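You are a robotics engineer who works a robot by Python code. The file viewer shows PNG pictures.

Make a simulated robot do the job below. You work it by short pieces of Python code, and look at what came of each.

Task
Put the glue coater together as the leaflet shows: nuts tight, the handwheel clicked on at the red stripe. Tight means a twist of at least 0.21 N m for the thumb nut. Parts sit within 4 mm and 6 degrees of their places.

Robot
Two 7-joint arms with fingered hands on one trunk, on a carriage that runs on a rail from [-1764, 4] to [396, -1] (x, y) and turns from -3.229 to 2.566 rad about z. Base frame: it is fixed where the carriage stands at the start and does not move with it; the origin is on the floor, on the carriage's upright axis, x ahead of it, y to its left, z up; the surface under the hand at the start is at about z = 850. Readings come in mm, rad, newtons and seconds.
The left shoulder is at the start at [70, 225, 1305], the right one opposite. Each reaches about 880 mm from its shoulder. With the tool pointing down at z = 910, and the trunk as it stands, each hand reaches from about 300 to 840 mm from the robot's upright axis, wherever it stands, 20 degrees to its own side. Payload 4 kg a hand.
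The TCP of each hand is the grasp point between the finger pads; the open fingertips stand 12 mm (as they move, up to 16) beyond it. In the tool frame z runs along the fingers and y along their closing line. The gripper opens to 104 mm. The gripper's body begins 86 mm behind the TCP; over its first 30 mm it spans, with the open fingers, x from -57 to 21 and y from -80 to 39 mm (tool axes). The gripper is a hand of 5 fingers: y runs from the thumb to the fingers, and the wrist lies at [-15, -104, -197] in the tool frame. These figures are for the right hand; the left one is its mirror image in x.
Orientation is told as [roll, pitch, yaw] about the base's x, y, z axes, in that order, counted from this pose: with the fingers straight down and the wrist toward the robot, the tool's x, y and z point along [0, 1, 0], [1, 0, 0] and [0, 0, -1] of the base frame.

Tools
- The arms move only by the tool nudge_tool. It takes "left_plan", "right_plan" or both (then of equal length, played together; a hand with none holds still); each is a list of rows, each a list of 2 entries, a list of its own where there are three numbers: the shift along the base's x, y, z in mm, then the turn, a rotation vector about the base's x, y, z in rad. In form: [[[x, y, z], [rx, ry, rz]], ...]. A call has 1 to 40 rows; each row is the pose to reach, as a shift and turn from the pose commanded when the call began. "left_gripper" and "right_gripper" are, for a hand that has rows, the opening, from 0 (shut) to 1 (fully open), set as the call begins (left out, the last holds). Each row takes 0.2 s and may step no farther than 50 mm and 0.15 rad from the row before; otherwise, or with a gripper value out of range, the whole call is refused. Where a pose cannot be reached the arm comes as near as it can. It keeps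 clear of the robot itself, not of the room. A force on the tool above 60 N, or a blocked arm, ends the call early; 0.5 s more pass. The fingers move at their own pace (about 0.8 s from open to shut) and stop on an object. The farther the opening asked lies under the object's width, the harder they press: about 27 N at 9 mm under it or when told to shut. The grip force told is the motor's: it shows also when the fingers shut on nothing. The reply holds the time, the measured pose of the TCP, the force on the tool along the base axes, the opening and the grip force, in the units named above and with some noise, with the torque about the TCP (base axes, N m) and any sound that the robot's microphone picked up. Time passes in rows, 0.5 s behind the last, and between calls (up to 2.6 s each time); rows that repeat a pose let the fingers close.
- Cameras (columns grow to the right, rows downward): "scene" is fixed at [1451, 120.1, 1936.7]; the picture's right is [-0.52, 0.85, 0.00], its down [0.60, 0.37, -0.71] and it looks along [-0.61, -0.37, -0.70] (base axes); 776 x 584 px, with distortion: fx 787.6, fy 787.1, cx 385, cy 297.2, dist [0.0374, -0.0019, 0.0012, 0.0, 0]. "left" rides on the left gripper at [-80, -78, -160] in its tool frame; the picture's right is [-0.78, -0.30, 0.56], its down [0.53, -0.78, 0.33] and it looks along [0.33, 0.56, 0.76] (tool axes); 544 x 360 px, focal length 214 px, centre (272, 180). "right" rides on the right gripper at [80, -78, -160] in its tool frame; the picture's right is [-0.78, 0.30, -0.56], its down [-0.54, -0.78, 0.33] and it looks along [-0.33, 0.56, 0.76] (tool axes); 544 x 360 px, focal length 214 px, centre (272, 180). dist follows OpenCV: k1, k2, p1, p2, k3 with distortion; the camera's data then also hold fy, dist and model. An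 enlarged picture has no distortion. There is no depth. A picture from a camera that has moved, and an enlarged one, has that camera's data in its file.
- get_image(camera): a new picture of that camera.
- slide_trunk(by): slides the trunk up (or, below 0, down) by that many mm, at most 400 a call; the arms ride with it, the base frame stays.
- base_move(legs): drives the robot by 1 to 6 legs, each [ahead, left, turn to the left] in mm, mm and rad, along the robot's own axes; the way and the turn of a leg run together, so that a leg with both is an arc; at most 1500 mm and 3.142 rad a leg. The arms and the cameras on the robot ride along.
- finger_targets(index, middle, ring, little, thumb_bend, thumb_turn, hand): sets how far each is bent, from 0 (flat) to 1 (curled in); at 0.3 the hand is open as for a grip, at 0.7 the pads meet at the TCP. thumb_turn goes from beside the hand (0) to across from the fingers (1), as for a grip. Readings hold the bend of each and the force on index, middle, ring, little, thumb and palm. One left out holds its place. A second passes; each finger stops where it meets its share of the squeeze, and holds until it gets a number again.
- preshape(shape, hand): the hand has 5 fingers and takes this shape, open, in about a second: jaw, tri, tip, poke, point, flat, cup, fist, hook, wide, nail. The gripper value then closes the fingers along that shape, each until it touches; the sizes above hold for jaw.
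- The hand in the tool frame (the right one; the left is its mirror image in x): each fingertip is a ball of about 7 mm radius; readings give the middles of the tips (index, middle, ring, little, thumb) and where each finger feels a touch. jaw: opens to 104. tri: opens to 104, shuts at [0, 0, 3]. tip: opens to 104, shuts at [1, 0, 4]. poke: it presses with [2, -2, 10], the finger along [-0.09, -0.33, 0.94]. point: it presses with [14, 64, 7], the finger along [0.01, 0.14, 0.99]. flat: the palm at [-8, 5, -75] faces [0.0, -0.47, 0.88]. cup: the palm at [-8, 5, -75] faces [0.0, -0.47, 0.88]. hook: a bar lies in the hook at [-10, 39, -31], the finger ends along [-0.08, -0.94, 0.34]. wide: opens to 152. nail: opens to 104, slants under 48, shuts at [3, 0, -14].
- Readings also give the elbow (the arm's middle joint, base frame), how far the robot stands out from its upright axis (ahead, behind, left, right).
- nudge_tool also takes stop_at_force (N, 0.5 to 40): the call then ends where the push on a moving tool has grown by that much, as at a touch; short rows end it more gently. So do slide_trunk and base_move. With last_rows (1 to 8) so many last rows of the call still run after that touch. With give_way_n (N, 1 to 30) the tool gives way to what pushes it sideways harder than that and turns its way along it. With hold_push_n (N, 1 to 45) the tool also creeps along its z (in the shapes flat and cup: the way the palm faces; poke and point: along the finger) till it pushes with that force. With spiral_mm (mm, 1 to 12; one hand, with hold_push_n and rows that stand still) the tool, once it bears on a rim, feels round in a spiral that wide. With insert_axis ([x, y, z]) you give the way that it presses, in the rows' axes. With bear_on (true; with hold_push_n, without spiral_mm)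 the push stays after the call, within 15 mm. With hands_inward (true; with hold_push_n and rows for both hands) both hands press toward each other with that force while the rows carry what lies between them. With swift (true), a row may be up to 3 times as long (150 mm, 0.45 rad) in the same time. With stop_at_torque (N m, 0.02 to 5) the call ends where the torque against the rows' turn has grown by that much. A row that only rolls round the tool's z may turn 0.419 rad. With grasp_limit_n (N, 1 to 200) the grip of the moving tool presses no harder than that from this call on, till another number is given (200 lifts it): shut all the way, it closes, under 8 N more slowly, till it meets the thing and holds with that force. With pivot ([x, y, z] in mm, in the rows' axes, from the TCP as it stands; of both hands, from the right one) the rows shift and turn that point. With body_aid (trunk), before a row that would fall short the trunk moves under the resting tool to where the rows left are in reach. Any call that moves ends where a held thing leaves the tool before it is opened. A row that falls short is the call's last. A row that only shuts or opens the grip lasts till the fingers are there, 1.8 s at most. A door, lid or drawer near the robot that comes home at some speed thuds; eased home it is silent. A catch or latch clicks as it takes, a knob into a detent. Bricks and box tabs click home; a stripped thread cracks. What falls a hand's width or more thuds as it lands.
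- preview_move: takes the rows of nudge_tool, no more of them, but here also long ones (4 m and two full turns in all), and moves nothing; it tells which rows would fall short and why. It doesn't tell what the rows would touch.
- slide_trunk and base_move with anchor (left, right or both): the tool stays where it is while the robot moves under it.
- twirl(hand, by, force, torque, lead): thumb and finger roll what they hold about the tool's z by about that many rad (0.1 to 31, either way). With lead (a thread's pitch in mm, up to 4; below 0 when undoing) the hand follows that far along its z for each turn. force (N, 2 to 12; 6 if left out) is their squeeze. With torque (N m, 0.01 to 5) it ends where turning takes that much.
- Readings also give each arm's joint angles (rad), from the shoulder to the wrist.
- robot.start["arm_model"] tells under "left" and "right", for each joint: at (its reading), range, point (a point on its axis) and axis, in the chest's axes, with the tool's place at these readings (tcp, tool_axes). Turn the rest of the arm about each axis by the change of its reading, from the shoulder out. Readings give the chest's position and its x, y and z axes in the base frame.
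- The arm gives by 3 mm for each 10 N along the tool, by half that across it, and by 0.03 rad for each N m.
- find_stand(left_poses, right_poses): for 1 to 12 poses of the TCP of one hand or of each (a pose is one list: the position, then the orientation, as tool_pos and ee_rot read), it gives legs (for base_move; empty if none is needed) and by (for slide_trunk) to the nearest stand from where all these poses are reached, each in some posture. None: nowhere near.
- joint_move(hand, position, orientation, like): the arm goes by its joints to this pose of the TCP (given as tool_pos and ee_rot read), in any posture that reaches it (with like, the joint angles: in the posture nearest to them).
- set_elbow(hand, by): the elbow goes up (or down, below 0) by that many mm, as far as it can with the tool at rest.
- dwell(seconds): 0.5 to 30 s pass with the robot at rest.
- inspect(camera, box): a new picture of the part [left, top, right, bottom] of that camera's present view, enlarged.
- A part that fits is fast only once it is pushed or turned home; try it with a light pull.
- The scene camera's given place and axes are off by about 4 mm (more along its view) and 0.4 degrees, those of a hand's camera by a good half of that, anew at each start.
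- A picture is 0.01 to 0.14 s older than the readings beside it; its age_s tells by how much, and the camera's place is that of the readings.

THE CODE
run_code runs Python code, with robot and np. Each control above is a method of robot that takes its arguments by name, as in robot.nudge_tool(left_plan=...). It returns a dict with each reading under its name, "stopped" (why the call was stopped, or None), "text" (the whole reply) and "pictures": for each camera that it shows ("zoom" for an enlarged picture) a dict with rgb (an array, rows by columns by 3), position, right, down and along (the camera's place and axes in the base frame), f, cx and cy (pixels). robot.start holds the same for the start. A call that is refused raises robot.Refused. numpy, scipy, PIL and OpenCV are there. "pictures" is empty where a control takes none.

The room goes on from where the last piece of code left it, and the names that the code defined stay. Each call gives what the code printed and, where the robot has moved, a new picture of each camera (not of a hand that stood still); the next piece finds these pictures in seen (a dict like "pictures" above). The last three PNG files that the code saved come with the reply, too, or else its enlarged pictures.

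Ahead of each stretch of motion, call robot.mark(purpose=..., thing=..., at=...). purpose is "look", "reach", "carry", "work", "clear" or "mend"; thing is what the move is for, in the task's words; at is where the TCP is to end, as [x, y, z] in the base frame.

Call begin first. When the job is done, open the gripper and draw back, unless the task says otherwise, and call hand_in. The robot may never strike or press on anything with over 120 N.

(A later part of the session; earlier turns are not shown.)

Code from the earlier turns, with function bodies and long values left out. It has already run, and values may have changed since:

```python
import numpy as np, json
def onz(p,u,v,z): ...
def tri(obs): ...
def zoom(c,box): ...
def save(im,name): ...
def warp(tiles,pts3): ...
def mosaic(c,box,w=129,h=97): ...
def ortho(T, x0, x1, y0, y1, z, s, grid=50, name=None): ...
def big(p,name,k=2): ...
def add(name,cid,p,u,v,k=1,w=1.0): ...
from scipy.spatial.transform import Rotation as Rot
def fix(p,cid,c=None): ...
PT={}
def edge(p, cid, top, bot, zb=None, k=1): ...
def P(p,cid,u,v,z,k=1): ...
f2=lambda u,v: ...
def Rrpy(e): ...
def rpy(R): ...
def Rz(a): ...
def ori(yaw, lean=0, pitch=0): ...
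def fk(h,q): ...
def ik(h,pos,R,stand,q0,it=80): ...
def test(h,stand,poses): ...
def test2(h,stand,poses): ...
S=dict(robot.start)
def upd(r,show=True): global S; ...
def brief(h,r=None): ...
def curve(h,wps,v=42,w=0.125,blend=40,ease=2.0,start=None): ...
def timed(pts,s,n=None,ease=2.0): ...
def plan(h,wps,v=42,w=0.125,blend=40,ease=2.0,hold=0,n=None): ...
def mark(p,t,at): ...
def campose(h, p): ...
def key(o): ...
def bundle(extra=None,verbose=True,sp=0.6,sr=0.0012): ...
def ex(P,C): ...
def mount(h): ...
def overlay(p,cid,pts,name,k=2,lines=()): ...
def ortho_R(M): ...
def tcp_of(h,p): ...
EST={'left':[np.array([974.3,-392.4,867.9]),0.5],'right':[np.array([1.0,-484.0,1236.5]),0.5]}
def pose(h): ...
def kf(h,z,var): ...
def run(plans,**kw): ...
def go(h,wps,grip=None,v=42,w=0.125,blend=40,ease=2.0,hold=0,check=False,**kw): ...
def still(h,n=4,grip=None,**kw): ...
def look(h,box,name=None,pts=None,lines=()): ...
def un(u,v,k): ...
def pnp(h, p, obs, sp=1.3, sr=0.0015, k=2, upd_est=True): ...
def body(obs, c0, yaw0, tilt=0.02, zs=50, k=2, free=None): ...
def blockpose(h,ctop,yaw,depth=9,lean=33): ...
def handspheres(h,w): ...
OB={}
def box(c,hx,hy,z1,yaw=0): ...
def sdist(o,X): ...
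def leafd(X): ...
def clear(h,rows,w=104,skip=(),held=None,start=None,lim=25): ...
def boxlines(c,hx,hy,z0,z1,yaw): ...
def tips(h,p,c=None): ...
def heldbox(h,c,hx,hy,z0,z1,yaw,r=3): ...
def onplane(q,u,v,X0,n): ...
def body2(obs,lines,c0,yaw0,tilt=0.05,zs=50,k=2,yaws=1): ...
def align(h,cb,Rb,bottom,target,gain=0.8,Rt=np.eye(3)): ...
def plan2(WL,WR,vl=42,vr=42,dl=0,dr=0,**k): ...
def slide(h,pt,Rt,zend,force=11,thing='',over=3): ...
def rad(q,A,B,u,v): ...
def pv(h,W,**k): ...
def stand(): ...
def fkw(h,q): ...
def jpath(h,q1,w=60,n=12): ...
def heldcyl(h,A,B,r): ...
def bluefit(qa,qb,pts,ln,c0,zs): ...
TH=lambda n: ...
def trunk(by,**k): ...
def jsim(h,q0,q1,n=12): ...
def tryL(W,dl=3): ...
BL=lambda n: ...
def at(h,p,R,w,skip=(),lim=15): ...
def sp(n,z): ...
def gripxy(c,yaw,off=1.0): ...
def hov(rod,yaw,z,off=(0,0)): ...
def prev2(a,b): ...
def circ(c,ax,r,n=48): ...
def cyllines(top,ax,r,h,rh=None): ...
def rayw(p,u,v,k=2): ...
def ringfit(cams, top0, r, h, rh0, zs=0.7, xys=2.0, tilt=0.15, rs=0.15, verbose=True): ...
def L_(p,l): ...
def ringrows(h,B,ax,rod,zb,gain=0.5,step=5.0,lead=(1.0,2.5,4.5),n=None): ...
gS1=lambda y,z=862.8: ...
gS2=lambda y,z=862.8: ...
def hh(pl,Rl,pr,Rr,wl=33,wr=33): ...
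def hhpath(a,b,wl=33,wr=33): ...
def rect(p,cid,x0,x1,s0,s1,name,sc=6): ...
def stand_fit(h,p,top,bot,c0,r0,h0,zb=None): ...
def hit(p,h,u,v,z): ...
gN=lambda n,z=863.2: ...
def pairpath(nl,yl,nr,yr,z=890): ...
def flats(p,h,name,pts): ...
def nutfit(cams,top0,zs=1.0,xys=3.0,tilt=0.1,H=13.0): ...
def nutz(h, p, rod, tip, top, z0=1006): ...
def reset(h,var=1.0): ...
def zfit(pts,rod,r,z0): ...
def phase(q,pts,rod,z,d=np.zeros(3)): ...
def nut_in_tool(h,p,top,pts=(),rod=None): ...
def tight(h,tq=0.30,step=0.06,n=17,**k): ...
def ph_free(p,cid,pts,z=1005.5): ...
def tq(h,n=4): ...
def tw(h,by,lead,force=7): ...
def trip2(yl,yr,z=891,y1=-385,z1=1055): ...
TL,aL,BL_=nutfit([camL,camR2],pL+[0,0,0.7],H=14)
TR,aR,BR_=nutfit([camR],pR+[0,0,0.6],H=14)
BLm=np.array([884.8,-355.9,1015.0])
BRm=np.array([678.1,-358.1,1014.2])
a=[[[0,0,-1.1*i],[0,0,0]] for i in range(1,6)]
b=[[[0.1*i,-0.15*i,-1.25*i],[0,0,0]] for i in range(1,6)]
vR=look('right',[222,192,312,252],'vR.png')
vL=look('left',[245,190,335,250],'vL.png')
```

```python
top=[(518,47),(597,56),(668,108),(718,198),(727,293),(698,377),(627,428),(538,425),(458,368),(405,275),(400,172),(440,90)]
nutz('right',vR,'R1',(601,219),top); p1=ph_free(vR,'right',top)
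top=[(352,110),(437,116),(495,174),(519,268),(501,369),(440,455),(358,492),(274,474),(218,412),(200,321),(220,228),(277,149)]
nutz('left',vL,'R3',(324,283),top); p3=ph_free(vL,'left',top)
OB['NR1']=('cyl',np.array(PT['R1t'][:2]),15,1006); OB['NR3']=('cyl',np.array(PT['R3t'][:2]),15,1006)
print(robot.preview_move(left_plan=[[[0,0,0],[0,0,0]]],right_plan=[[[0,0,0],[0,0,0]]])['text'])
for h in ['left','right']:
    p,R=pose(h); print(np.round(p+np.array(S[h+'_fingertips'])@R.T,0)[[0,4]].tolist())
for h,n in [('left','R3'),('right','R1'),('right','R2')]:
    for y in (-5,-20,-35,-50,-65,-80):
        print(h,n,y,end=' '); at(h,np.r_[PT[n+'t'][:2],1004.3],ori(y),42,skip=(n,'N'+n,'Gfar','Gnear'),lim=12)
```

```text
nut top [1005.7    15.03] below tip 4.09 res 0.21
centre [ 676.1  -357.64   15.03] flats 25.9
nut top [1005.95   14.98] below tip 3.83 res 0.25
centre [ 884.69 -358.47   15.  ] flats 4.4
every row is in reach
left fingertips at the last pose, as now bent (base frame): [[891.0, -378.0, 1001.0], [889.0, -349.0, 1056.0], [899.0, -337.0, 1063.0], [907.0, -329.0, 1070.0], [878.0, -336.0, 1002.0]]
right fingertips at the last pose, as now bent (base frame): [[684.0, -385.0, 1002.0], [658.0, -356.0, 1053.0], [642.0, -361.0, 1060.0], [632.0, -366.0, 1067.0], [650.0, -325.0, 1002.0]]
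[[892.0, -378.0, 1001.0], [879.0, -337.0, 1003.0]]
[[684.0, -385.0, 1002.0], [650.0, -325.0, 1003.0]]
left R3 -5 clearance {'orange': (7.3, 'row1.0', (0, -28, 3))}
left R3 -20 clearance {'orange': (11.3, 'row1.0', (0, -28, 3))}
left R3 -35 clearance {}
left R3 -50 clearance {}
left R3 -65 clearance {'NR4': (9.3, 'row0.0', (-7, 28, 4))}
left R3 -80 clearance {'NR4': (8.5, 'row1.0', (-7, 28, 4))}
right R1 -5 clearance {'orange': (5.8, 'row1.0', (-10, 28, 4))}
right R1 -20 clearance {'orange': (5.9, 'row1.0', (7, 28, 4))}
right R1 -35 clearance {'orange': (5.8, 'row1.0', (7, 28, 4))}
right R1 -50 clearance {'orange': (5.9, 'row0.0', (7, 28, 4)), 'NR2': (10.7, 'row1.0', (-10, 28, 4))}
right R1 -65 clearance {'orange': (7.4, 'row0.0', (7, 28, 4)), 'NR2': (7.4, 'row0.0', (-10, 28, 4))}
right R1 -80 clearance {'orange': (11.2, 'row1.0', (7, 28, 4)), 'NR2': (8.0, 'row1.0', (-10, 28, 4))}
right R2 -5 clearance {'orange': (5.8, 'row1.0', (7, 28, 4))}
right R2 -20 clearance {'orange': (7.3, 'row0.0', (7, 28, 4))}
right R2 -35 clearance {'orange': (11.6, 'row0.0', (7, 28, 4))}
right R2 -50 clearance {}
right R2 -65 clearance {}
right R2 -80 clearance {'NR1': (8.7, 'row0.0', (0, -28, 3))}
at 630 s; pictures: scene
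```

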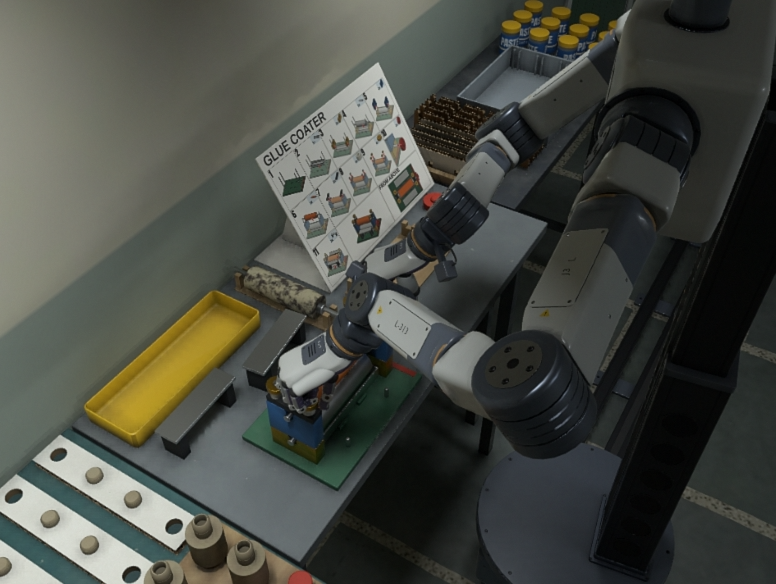

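```python
pL,RL=pose('left'); pR,RR=pose('right')
gL=np.r_[PT['R3t'][:2],1004.3]; gR=np.r_[PT['R1t'][:2],1004.3]; yl,yr=-25.6,-4.1
WL=[(pL+[0,0,17],ori(-49),6),(gL+[0,0,26],ori(yl))]; WR=[(pR+[1,0,18],ori(-59),6),(gR+[0,0,26],ori(yr))]
o=plan2(WL,WR,vl=10,vr=10,w=0.14,ease=1.5); a,b=o[0],o[1]; t=prev2(a,b); hhpath(a,b,104,104)
print(np.round(np.array(b).reshape(-1,6),2))
def ext(rows,dz,n,step=0.14):
    s,rv=rows[-1]; out=list(rows)+[[[s[0],s[1],s[2]+dz],rv]]
    for i in range(1,n+1): out.append([[s[0],s[1],s[2]+dz],list(map(float,(Rot.from_rotvec([0,0,-step*i])*Rot.from_rotvec(rv)).as_rotvec()))])
    return out
t2=prev2(ext(a,-26,7),ext(b,-26,7))
```

```text
10 every row is in reach
left fingertips at the last pose, as now bent (base frame): [[899.0, -374.0, 1026.0], [885.0, -348.0, 1081.0], [890.0, -332.0, 1088.0], [894.0, -322.0, 1095.0], [870.0, -340.0, 1027.0]]
right fingertips at the last pose, as now bent (base frame): [[709.0, -360.0, 1026.0], [670.0, -366.0, 1078.0], [666.0, -382.0, 1085.0], [664.0, -392.0, 1092.0], [640.0, -355.0, 1027.0]]
hand-hand [64, 64, 68, 75, 83, 85, 78, 72, 68, 67]
[[ 0.18  0.    3.22  0.    0.    0.  ]
 [ 0.72 -0.   12.86  0.01  0.    0.02]
 [ 1.69 -0.2  18.71  0.01  0.01  0.12]
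 [ 2.61 -0.47 19.65  0.01  0.01  0.26]
 [ 3.52 -0.74 20.6   0.01  0.01  0.39]
 [ 4.44 -1.02 21.55  0.01  0.01  0.53]
 [ 5.36 -1.29 22.49  0.01  0.01  0.66]
 [ 6.28 -1.56 23.44  0.    0.01  0.8 ]
 [ 7.2  -1.83 24.38  0.    0.01  0.94]
 [ 7.5  -1.92 24.7   0.    0.01  0.98]]
18 every row is in reach
left fingertips at the last pose, as now bent (base frame): [[879.0, -379.0, 1000.0], [893.0, -353.0, 1055.0], [908.0, -348.0, 1062.0], [919.0, -346.0, 1069.0], [890.0, -336.0, 1001.0]]
right fingertips at the last pose, as now bent (base frame): [[692.0, -387.0, 1000.0], [665.0, -358.0, 1052.0], [650.0, -363.0, 1059.0], [640.0, -368.0, 1066.0], [658.0, -327.0, 1001.0]]
at 630 s; pictures: scene
```

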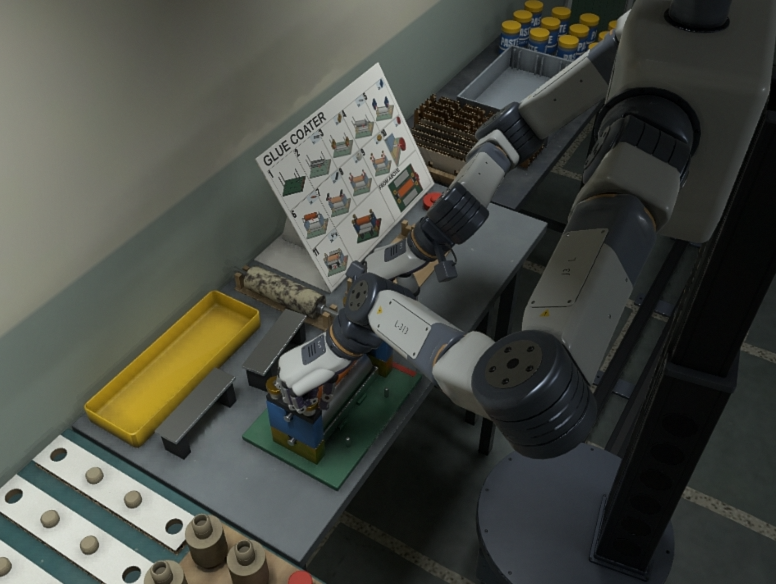

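```python
mark('reach','brass thumb nuts',gL)
r=run({'left':(a,0.40),'right':(b,None)})
r=robot.preshape(shape='tri',hand='left'); upd(r)
r=robot.preshape(shape='tri',hand='right'); upd(r)
a=plan('left',[(gL,ori(yl))],v=7,n=6); b=plan('right',[(gR,ori(yr))],v=7,n=6)
r=run({'left':(a,0.40),'right':(b,0.40)},stop_at_force=6)
print(S['left_joint angles'],S['right_joint angles'])
vL=look('left',[235,180,335,260],'vL.png')
vR=look('right',[212,180,312,260],'vR.png')
```

```text
t=632.4 left pos [ 883.2 -356.3 1029.6] rpy° [  0.    0.1 -25.7] F [0.4, -0.2, -0.5] T [0.01, 0.01, -0.02] w 38.6 grip 0.0 ff [0.0, 0.0, 0.1, 0.0, 0.0, 0.1] stopped: None
   >> ["left joints allow a turn about the tool's z of: [1.047, -1.396]", "right joints allow a turn about the tool's z of: [1.222, -1.396]"]
   est [ 883.7 -356.7 1029.9]
t=632.4 right pos [ 675.5 -355.9 1030.6] rpy° [ 0.  -0.1 -4.3] F [-0.2, -0.2, 0.8] T [0.02, 0.0, -0.01] w 53.3 grip 0.1 ff [0.1, 0.0, 0.1, 0.0, 0.0, 0.0] stopped: None
   >> ["left joints allow a turn about the tool's z of: [1.047, -1.396]", "right joints allow a turn about the tool's z of: [1.222, -1.396]"]
   est [ 675.3 -356.4 1030.5]
t=636.1 left pos [ 884.4 -358.4 1004.2] rpy° [  0.    0.1 -25.7] F [0.6, 0.8, -0.6] T [0.05, -0.01, 0.01] w 40.3 grip 0.0 ff [0.0, 0.1, 0.0, 0.1, 0.0, 0.0] stopped: None
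   >> ["left joints allow a turn about the tool's z of: [1.047, -1.396]", "right joints allow a turn about the tool's z of: [1.222, -1.222]"]
   est [ 884.5 -357.8 1004.3]
t=636.1 right pos [ 674.  -358.4 1003.7] rpy° [-0.1 -0.1 -4.3] F [0.3, 0.5, 0.9] T [0.0, 0.01, 0.03] w 40.0 grip 0.1 ff [0.0, 0.0, 0.0, 0.1, 0.1, 0.0] stopped: None
   >> ["left joints allow a turn about the tool's z of: [1.047, -1.396]", "right joints allow a turn about the tool's z of: [1.222, -1.222]"]
   est [ 674.5 -357.8 1004. ]
[0.367, 1.276, -0.843, 2.093, 0.45, -1.461, 1.824] [1.037, 0.007, -1.566, 1.55, 0.878, -0.932, 0.267]
at 636 s; pictures: scene, right, left, vL.png, vR.png
```

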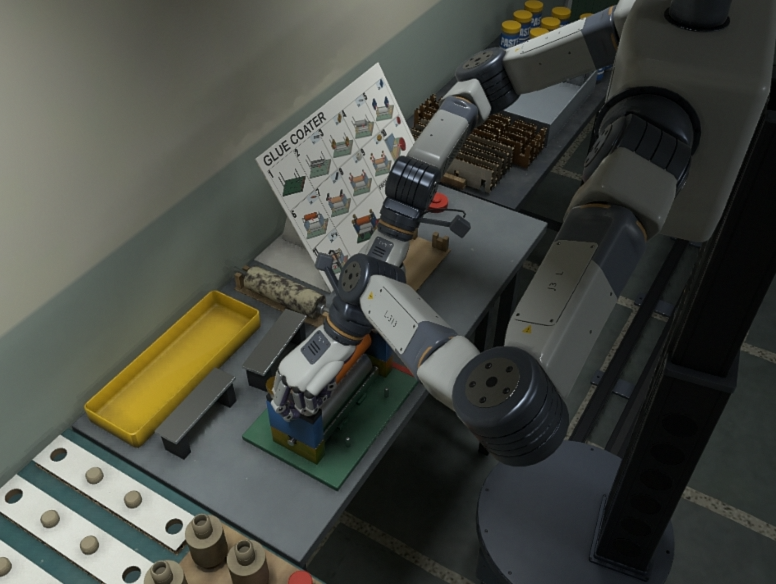

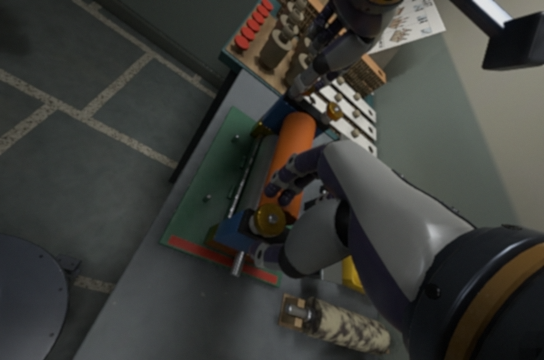

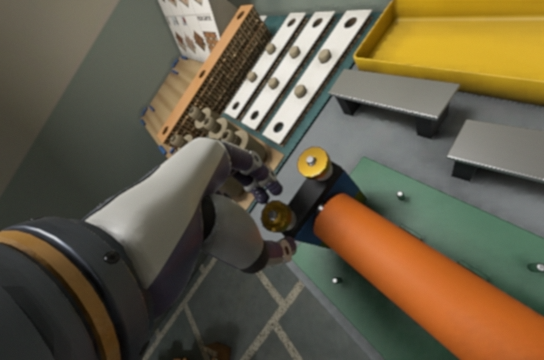

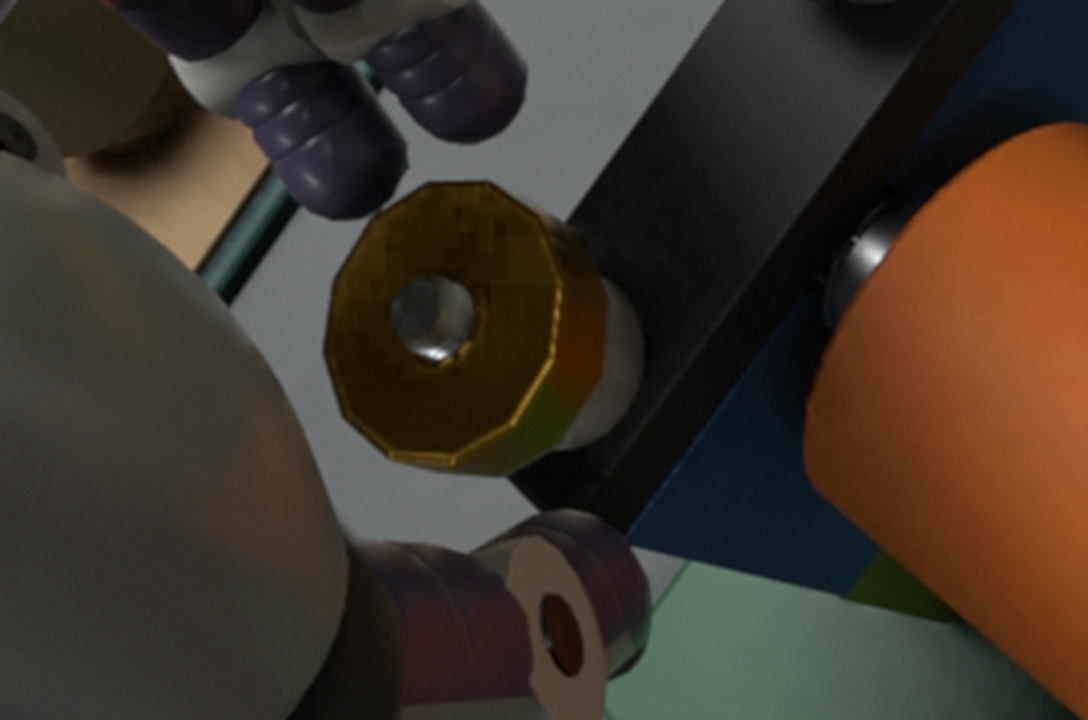

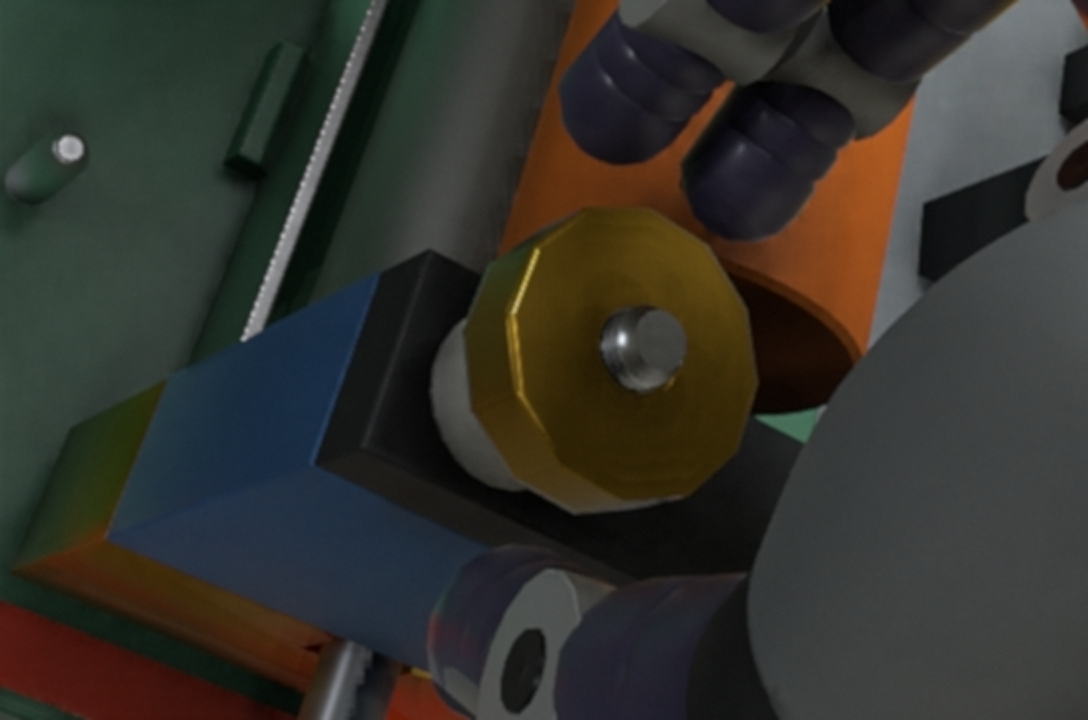

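```python
relL=nut_in_tool('left',vL,[(427,183),(488,180),(538,213),(562,280),(557,357),(518,426),(454,466),(390,461),(343,416),(323,349),(333,280),(372,218)])
relR=nut_in_tool('right',vR,[(584,209),(648,207),(709,246),(748,310),(758,382),(738,450),(684,497),(618,500),(554,462),(514,392),(506,315),(532,247)])
zl=[[[float(0.6*relL[0]),float(0.6*relL[1]),0],[0,0,0]]]*5; zr=[[[float(0.6*relR[0]),float(0.6*relR[1]),0],[0,0,0]]]*5
mark('work','brass thumb nuts',pose('left')[0])
r=run({'left':(zl,0.0),'right':(zr,0.0)},grasp_limit_n=200)
rows=[[[0,0,0],[0,0,-0.05*i]] for i in range(1,12)]
r=run({'left':(rows,None),'right':(rows,None)},stop_at_torque=0.28)
for h in ['left','right']: print(h,S[h+'_fingertips'],S[h+'_finger forces'])
vL=look('left',[235,180,335,260],'vL.png')
vR=look('right',[212,180,312,260],'vR.png')
```

```text
nut [ 884.33 -358.25 1004.84] tcp [ 883.12 -358.76 1003.2 ] in tool [ 0.99  0.87 -1.64] world [1.21 0.51 1.64] flats 4.9 res 3.0
nut [ 674.04 -357.24 1008.85] tcp [ 675.57 -358.04 1003.87] in tool [ 0.68 -1.56 -4.99] world [-1.53  0.8   4.98] flats 25.5 res 3.0
t=637.6 left pos [ 885.7 -357.1 1003.8] rpy° [  0.    0.1 -25.7] F [0.6, -1.4, -0.2] T [-0.04, 0.02, 0.01] w 20.1 grip 18.9 ff [8.6, 7.6, 0.0, 0.0, 16.9, 0.0] stopped: None
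   >> ["left joints allow a turn about the tool's z of: [1.047, -1.396]", "right joints allow a turn about the tool's z of: [1.222, -1.396]"]
   est [ 885.4 -357.3 1004.1]
t=637.6 right pos [ 672.8 -357.  1003.6] rpy° [ 0.   0.  -4.2] F [-0.8, 0.8, 0.3] T [0.02, 0.03, 0.02] w 22.1 grip 19.0 ff [7.9, 10.1, 0.0, 0.1, 17.8, 0.0] stopped: None
   >> ["left joints allow a turn about the tool's z of: [1.047, -1.396]", "right joints allow a turn about the tool's z of: [1.222, -1.396]"]
   est [ 673.4 -357.2 1003.9]
t=641.6 left pos [ 882.5 -358.9 1004.5] rpy° [  0.1  -0.1 -51.5] F [-1.4, -0.4, 0.5] T [-0.01, -0.04, 0.34] w 17.5 grip 26.6 ff [11.6, 16.6, 0.0, 0.0, 29.1, 0.0] stopped: stopped in row 10 (left hand): the torque grew by the amount asked; the commanded pose is now the measured one
   >> ["left joints allow a turn about the tool's z of: [0.698, -1.92]", "right joints allow a turn about the tool's z of: [0.698, -1.745]", 'stopped in row 10 (left hand): the torque grew by the amount asked; the commanded pose is now the measured one']
   est [ 882.5 -358.9 1004.5]
t=641.6 right pos [ 671.9 -360.5 1002.8] rpy° [ -0.1  -0.2 -29.9] F [-1.0, 0.2, 0.2] T [-0.01, -0.06, 0.17] w 18.2 grip 27.1 ff [14.7, 8.7, 0.0, 0.0, 24.2, 0.1] stopped: stopped in row 10 (left hand): the torque grew by the amount asked; the commanded pose is now the measured one
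   >> ["left joints allow a turn about the tool's z of: [0.698, -1.92]", "right joints allow a turn about the tool's z of: [0.698, -1.745]", 'stopped in row 10 (left hand): the torque grew by the amount asked; the commanded pose is now the measured one']
   est [ 671.9 -360.5 1002.8]
left [[-10.1, 14.3, 3.6], [8.5, 16.9, 2.9], [25.3, -4.1, -65.7], [36.8, -5.6, -69.7], [-0.3, -17.5, 2.7]] [11.6, 16.6, 0.0, 0.0, 29.1, 0.0]
right [[9.2, 19.3, 4.1], [-8.8, 15.7, 3.6], [-24.7, -3.9, -66.3], [-37.1, -4.6, -69.7], [-0.2, -16.1, 2.1]] [14.7, 8.7, 0.0, 0.0, 24.2, 0.1]
at 642 s; pictures: scene, right, left, vL.png, vR.png
```

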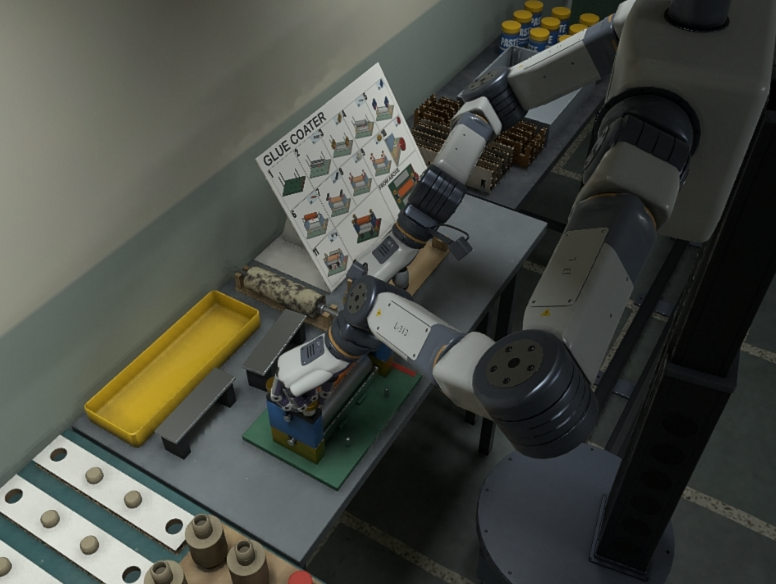

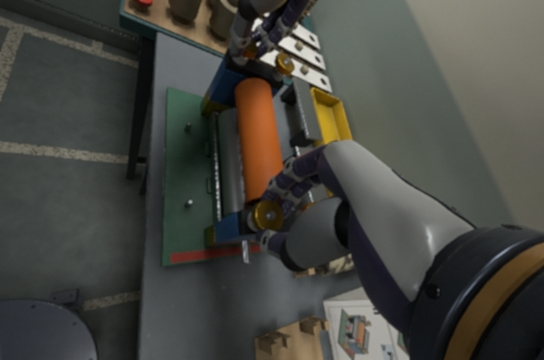

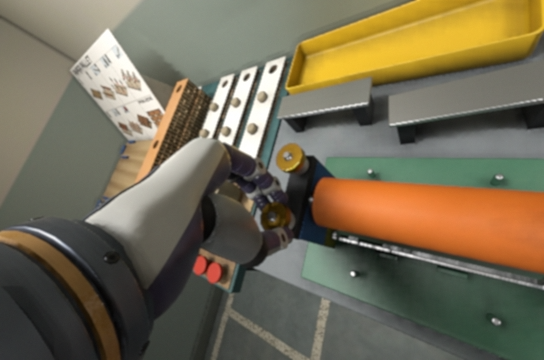

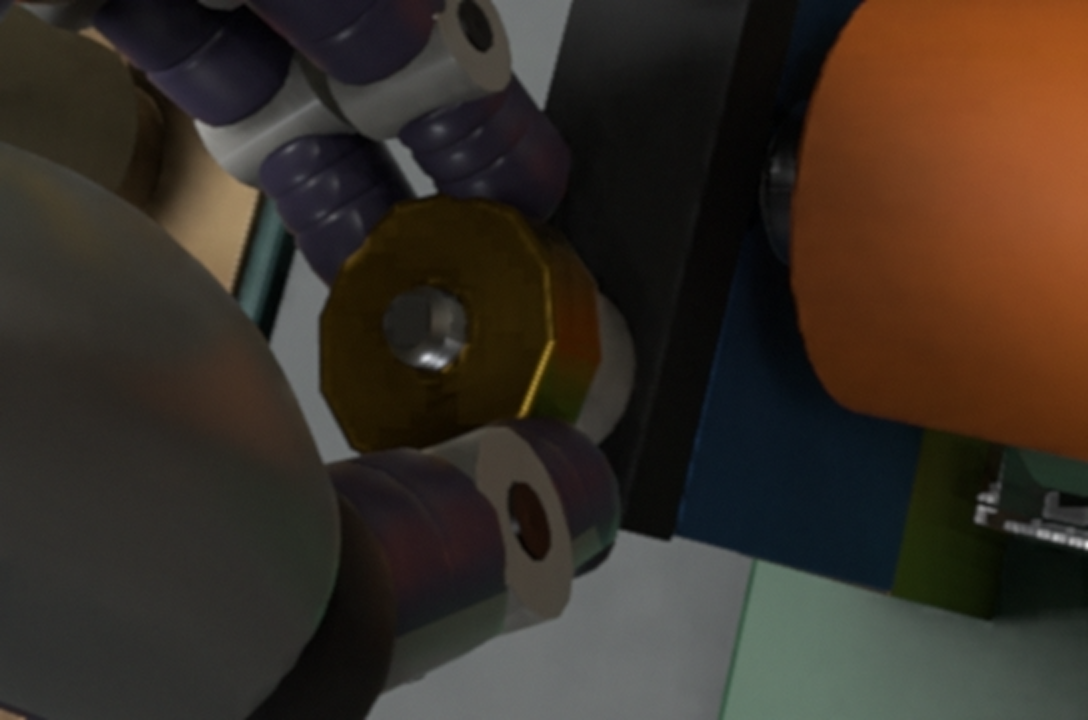

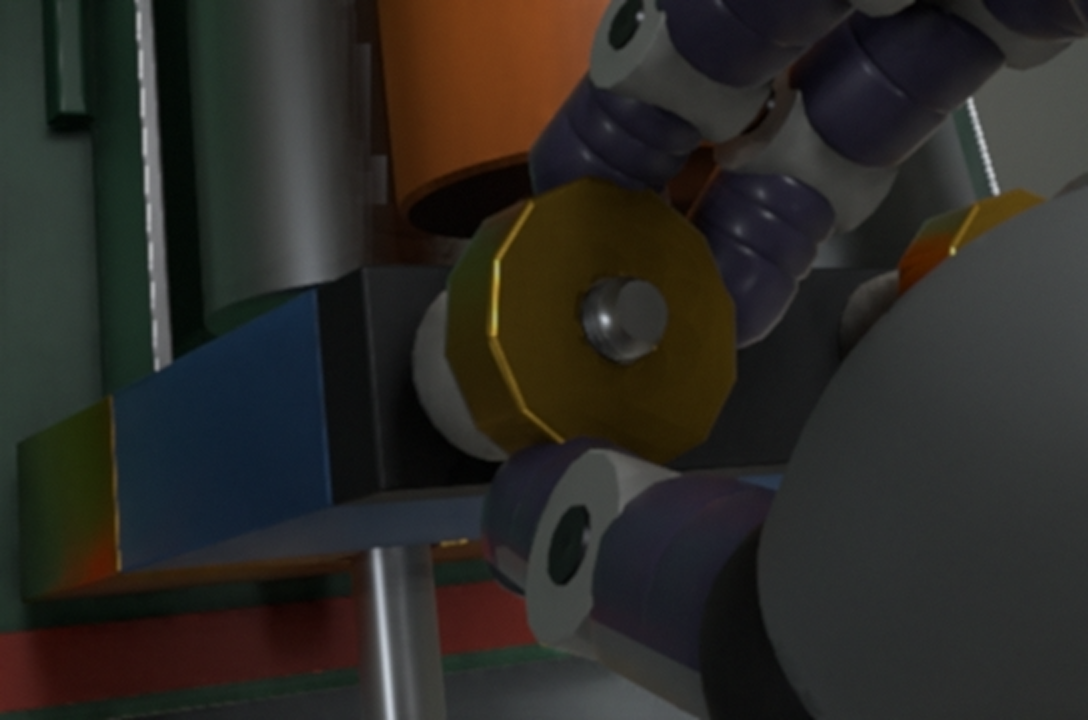

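```python
ph_free(vR,'right',[(588,178),(655,190),(708,240),(735,308),(736,379),(705,440),(522,411),(490,335),(495,259),(530,200)])
ph_free(vL,'left',[(449,195),(512,209),(548,268),(555,344),(355,448),(320,390),(320,316),(345,251)])
rows=[[[0.25*min(i,4),0.35*min(i,4),0.2*min(i,4)],[0,0,-0.04*i]] for i in range(1,10)]
mark('work','brass thumb nut',pose('right')[0])
r=run({'right':(rows,None)},stop_at_torque=0.14)
def tq2(n=3):
    v=[]
    for i in range(n):
        r=robot.dwell(seconds=0.5); upd(r); v.append([r['left_torque'][2],r['right_torque'][2]])
    print('Tz',v,'mean',np.round(np.mean(v,0),3))
tq2(2)
print(S['right_fingertips'],S['right_finger forces'])
vR=look('right',[212,180,312,260],'vR.png')
```

```text
centre [ 674.75 -358.9    14.99] flats 19.6
centre [ 885.11 -358.21   14.74] flats 21.0
t=645.4 right pos [ 666.5 -362.6 1003.2] rpy° [ -0.5   0.  -51.2] F [-14.5, -3.9, 1.1] T [-0.04, 0.02, 0.04] w 17.6 grip 27.2 ff [17.2, 0.3, 0.0, 0.0, 25.5, 0.1] stopped: None
   >> ["right joints allow a turn about the tool's z of: [0.349, -2.094]"]
   est [ 666.6 -362.6 1003.2]
Tz [[0.33, -0.01], [0.29, 0.08]] mean [0.31  0.035]
[[4.8, 18.6, 2.4], [-10.3, 3.6, -1.7], [-24.7, -3.9, -66.3], [-37.1, -4.6, -69.7], [1.8, -14.3, 1.6]] [14.8, 4.6, 0.0, 0.1, 24.4, 0.0]
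at 646 s; pictures: scene, right, vR.png
```

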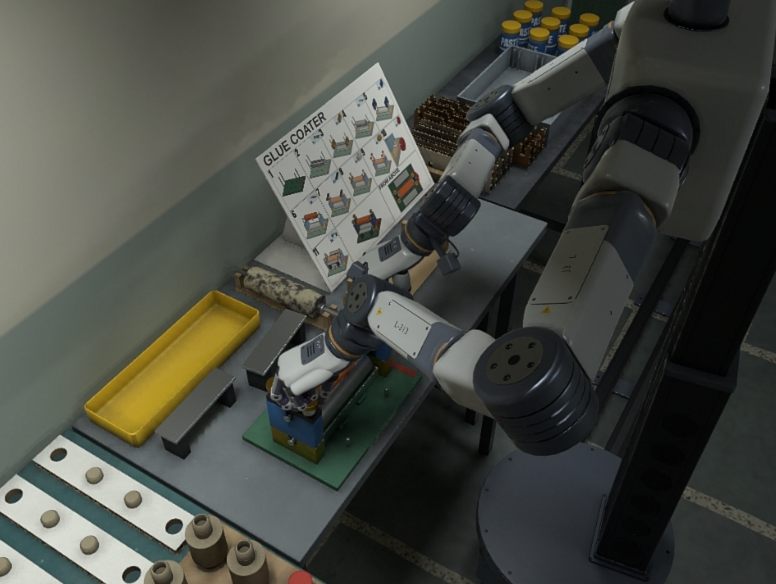

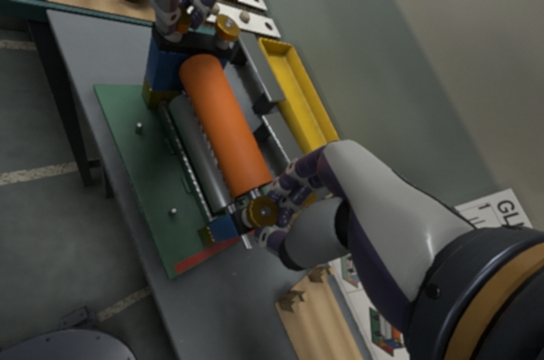

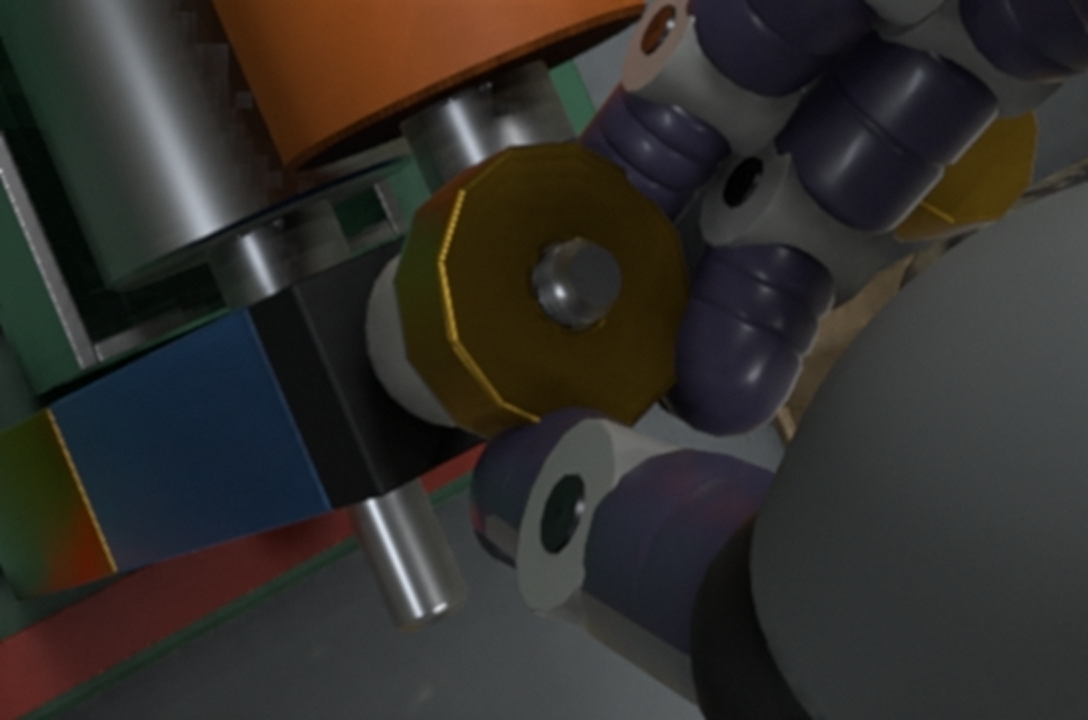

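```python
ph=ph_free(vR,'right',[(510,148),(575,141),(675,381),(498,403),(452,341),(440,261),(459,189),(689,289)])
t=robot.preview_move(right_plan=[[[0,0,0],[0,0,0]]])['text']; print(t)
import re,json
def cmdpos(h):
    t=robot.preview_move(**{h+'_plan':[[[0,0,0],[0,0,0]]]})['text']; ft=np.array(json.loads(t.split('(base frame): ')[1].split('\n')[0]))
    R=pose(h)[1]; return (ft-np.array(S[h+'_fingertips'])@R.T).mean(0)
cR=cmdpos('right'); print(cR)
y0=ph-30-6; print(y0)
EST['right'][0]=np.array([672.9,-359.1,1003.6]); EST['right'][1]=np.float64(1.0)
gR=np.r_[PT['R1t'][:2],1005.6]+ori(y0)@np.array([0.8,0,0])
b=[[[0,0,0],[0,0,0]]]*2+plan('right',[(gR,ori(y0))],v=3,w=0.14,ease=1.2)
a=[[[0,0,0],[0,0,0]]]*2+plan('left',[(pose('left')[0]+[2,1.5,30],ori(-48))],n=len(b)-2)
t=prev2(a,b); print(np.round(np.array(b).reshape(-1,6),2))
```

```text
centre [ 674.09 -357.5    14.83] flats 14.6
every row is in reach
right fingertips at the last pose, as now bent (base frame): [[689.0, -370.0, 1002.0], [668.0, -367.0, 1007.0], [651.0, -371.0, 1071.0], [642.0, -377.0, 1075.0], [666.0, -346.0, 1003.0]]
[ 673.228 -358.194 1004.73 ]
-21.373639696563895
7 every row is in reach
left fingertips at the last pose, as now bent (base frame): [[889.0, -374.0, 1030.0], [904.0, -365.0, 1030.0], [902.0, -336.0, 1100.0], [910.0, -327.0, 1104.0], [875.0, -342.0, 1031.0]]
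right fingertips at the last pose, as now bent (base frame): [[695.0, -358.0, 1004.0], [676.0, -366.0, 1009.0], [663.0, -378.0, 1072.0], [657.0, -389.0, 1076.0], [663.0, -349.0, 1005.0]]
[[ 0.    0.    0.    0.    0.    0.  ]
 [ 0.    0.    0.    0.    0.    0.  ]
 [ 0.26  0.27  0.22  0.   -0.    0.06]
 [ 0.89  0.93  0.74  0.   -0.    0.19]
 [ 1.51  1.59  1.26  0.   -0.01  0.33]
 [ 2.13  2.25  1.78  0.01 -0.01  0.46]
 [ 2.39  2.53  2.    0.01 -0.01  0.52]]
at 646 s; pictures: scene
```

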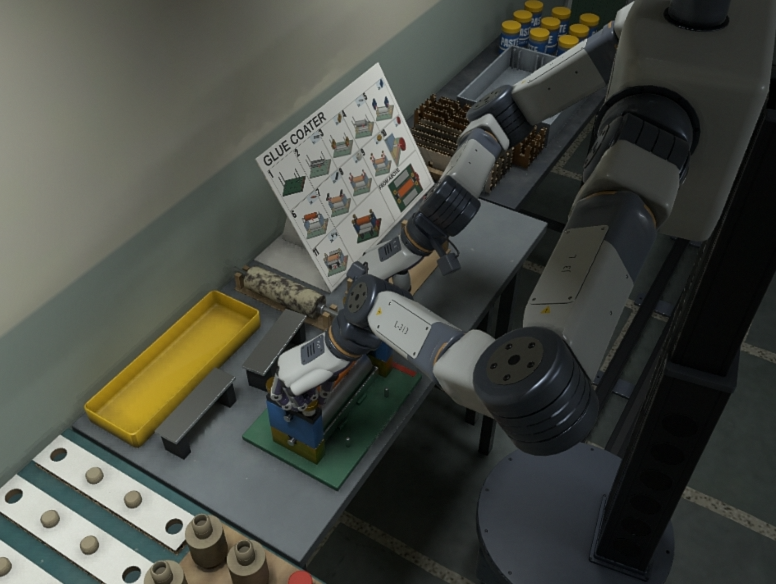

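```python
b=[[[0,0,0],[0,0,0]]]+b; a=a+[a[-1]]
mark('mend','brass thumb nut',gR)
r=run({'left':(a,0.40),'right':(b,0.40)})
print(S['right_fingertips'])
vR=look('right',[212,180,312,260],'vR.png')
```

```text
t=650.6 left pos [ 886.5 -356.3 1034.7] rpy° [ -0.2   0.1 -48.5] F [0.4, -0.2, 0.3] T [-0.01, -0.04, 0.02] w 42.3 grip 0.1 ff [0.1, 0.0, 0.0, 0.0, 0.0, 0.1] stopped: None
   >> ["left joints allow a turn about the tool's z of: [0.698, -1.745]", "right joints allow a turn about the tool's z of: [0.873, -1.571]"]
   est [ 885.6 -356.8 1034.6]
t=650.6 right pos [ 674.8 -355.6 1006.9] rpy° [  0.5  -0.2 -21.3] F [-0.6, 0.4, -0.1] T [0.01, 0.01, 0.03] w 41.8 grip 0.1 ff [0.0, 0.0, 0.0, 0.1, 0.0, 0.0] stopped: None
   >> ["left joints allow a turn about the tool's z of: [0.698, -1.745]", "right joints allow a turn about the tool's z of: [0.873, -1.571]"]
   est [ 675.  -356.  1006.4]
[[7.9, 26.9, 4.1], [-9.2, 28.0, 4.4], [-25.0, -6.8, -55.8], [-35.8, -9.0, -61.9], [-0.7, -28.8, 3.4]]
at 651 s; pictures: scene, right, left, vR.png
```

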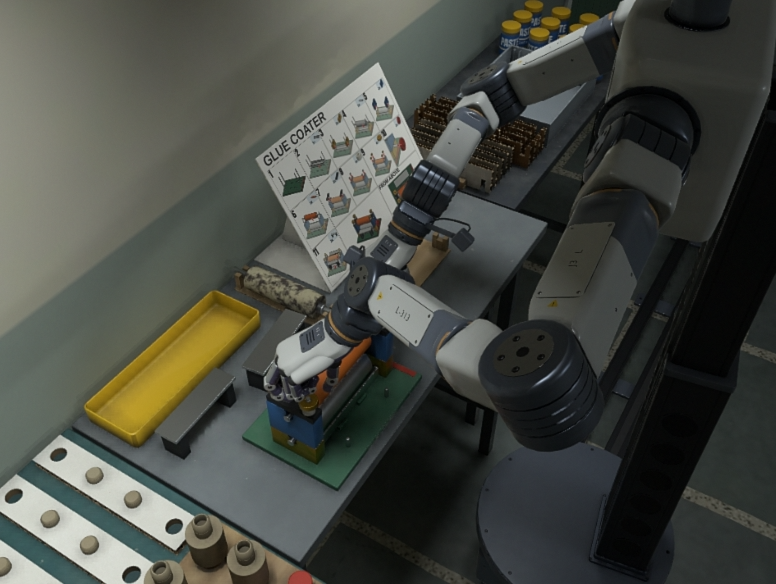

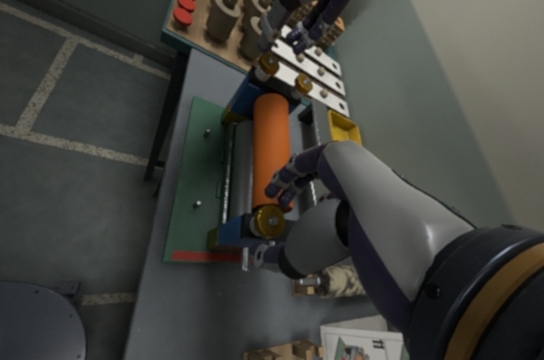

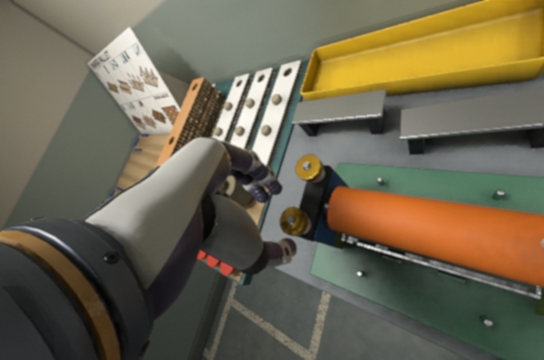

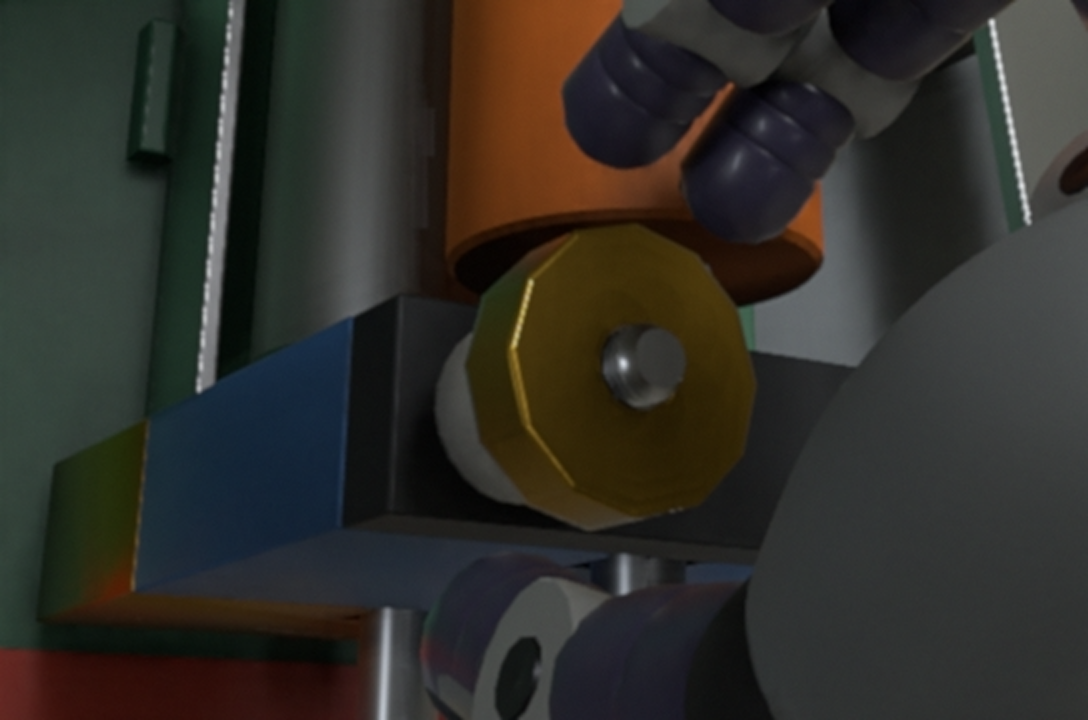

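```python
uR=look('right',[180,45,320,240],'uR.png')
```

```text
at 651 s; pictures: uR.png
```

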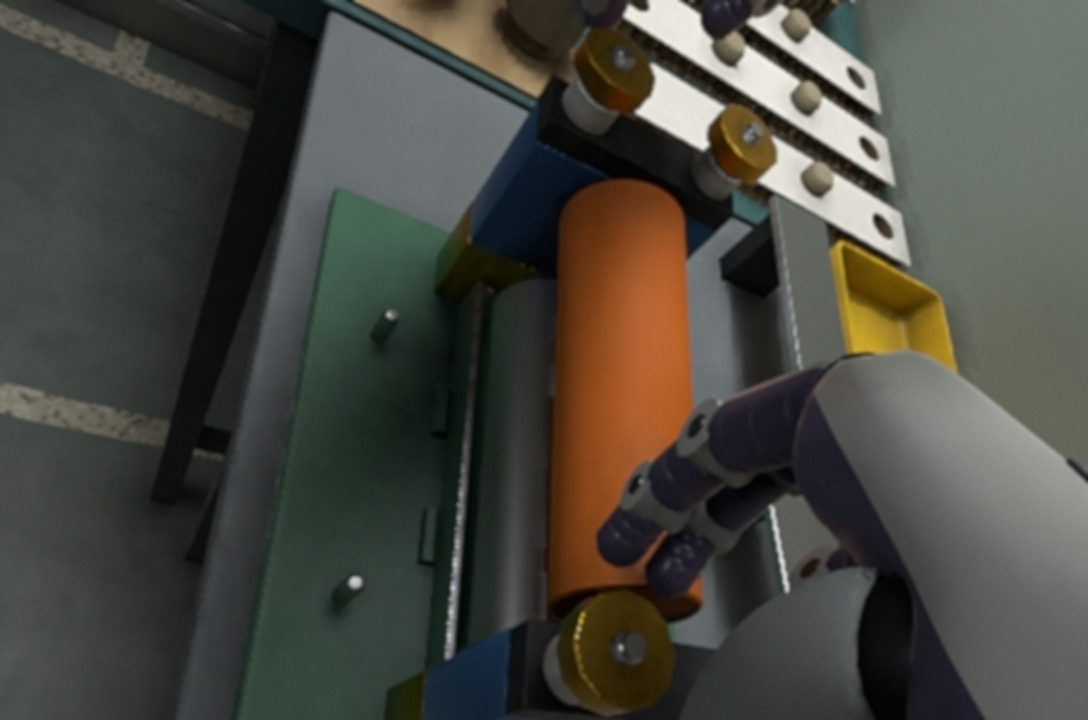

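```python
c=pnp('right',uR,[(vR,'R1t',660,360),(uR,'D1t',355,582),(uR,'D3t',392,316),(uR,'R3t',626,53),(uR,'R4t',757,128)])
ph_free(vR,'right',[(574,231),(634,222),(697,253),(740,312),(757,384),(743,453),(700,504),(637,518),(574,489),(527,427),(509,349),(527,277)])
p,R=pose('right'); tgt=np.r_[PT['R1t'][:2],1004.8]+R@np.array([0.8,0.3,0]); d=tgt-p; print(p,d)
z=[[list(map(float,d)),[0,0,0]]]*8
mark('work','brass thumb nut',tgt)
r=run({'right':(z,0.0)},grasp_limit_n=200)
print(S['right_fingertips'],S['right_finger forces'],S.get('right_touch'))
```

```text
pnp [-0.5 -0.1  1.4] [-0.3 -0.5  0.8] res [0.3 0.5 0.6 0.5 0.8] tcp [ 676.6 -355.5 1006. ]
centre [ 675.02 -358.49   15.14] flats 15.0
[ 676.101 -355.664 1006.141] [-0.528 -1.019 -1.333]
t=652.7 right pos [ 674.  -357.2 1005.3] rpy° [  0.4  -0.3 -21.1] F [-2.3, 3.0, 0.7] T [0.02, -0.01, 0.03] w 19.7 grip 27.4 ff [10.8, 14.7, 0.0, 0.1, 26.7, 0.1] stopped: None
   >> ["right joints allow a turn about the tool's z of: [0.873, -1.571]"]
   est [ 675.3 -356.8 1004.9]
[[8.8, 16.1, 3.2], [-6.6, 19.3, 3.9], [-25.4, -5.5, -64.6], [-36.0, -6.6, -68.8], [-0.1, -17.6, 3.3]] [10.8, 14.7, 0.0, 0.1, 26.7, 0.1] [[5.6, 13.2, 3.5], [-6.7, 15.3, 5.2], None, None, [-0.2, -12.8, 2.8]]
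at 653 s; pictures: scene, right
```

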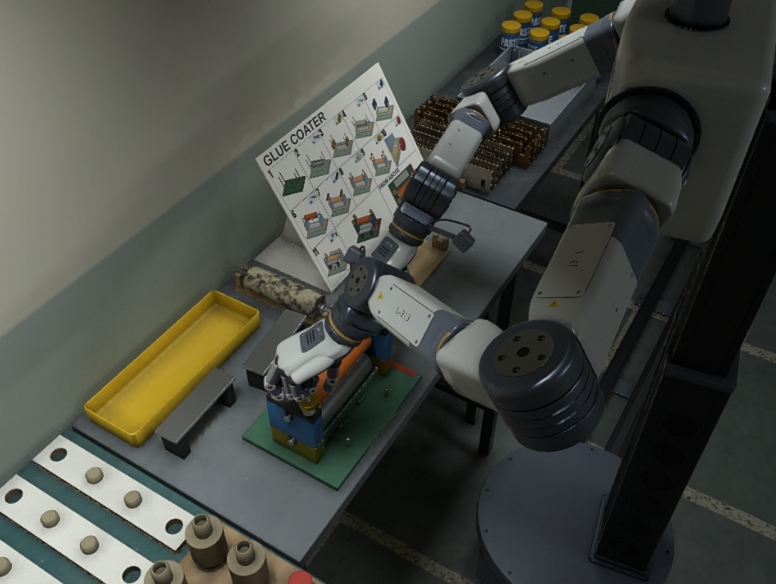

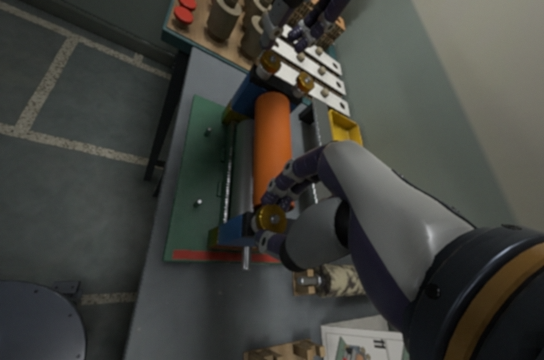

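```python
r=tight('right',tq=0.27,step=0.04,n=5)
tq('right',2)
print(S['right_fingertips'],S['right_finger forces'])
vR=look('right',[212,180,312,260],'vR.png')
```

```text
t=654.1 right pos [ 675.1 -354.7 1005.2] rpy° [  0.7  -0.3 -32. ] F [-2.6, 2.4, -0.9] T [-0.02, -0.04, 0.21] w 19.0 grip 26.9 ff [14.5, 12.4, 0.0, 0.0, 25.3, 0.0] stopped: None
   >> ["right joints allow a turn about the tool's z of: [0.698, -1.745]"]
   est [ 675.2 -356.1 1005. ]
[8.8, 16.1, 3.2] [-2.2, -16.9, 2.3] [[5.3, 12.9, 2.9], [-8.0, 15.1, 4.1], None, None, [-1.7, -13.3, 2.9]] [0.902, -0.038, -1.51, 1.632, 0.45, -1.211, 0.829]
Tz [0.23, 0.24] mean 0.235 F [-2.41, 2.02, -0.16]
[[9.4, 15.5, 3.2], [-9.5, 17.9, 3.7], [-25.4, -3.8, -66.1], [-37.1, -4.2, -69.4], [-1.9, -16.8, 2.1]] [14.7, 12.3, 0.0, 0.1, 26.0, 0.0]
at 655 s; pictures: scene, right, vR.png
```

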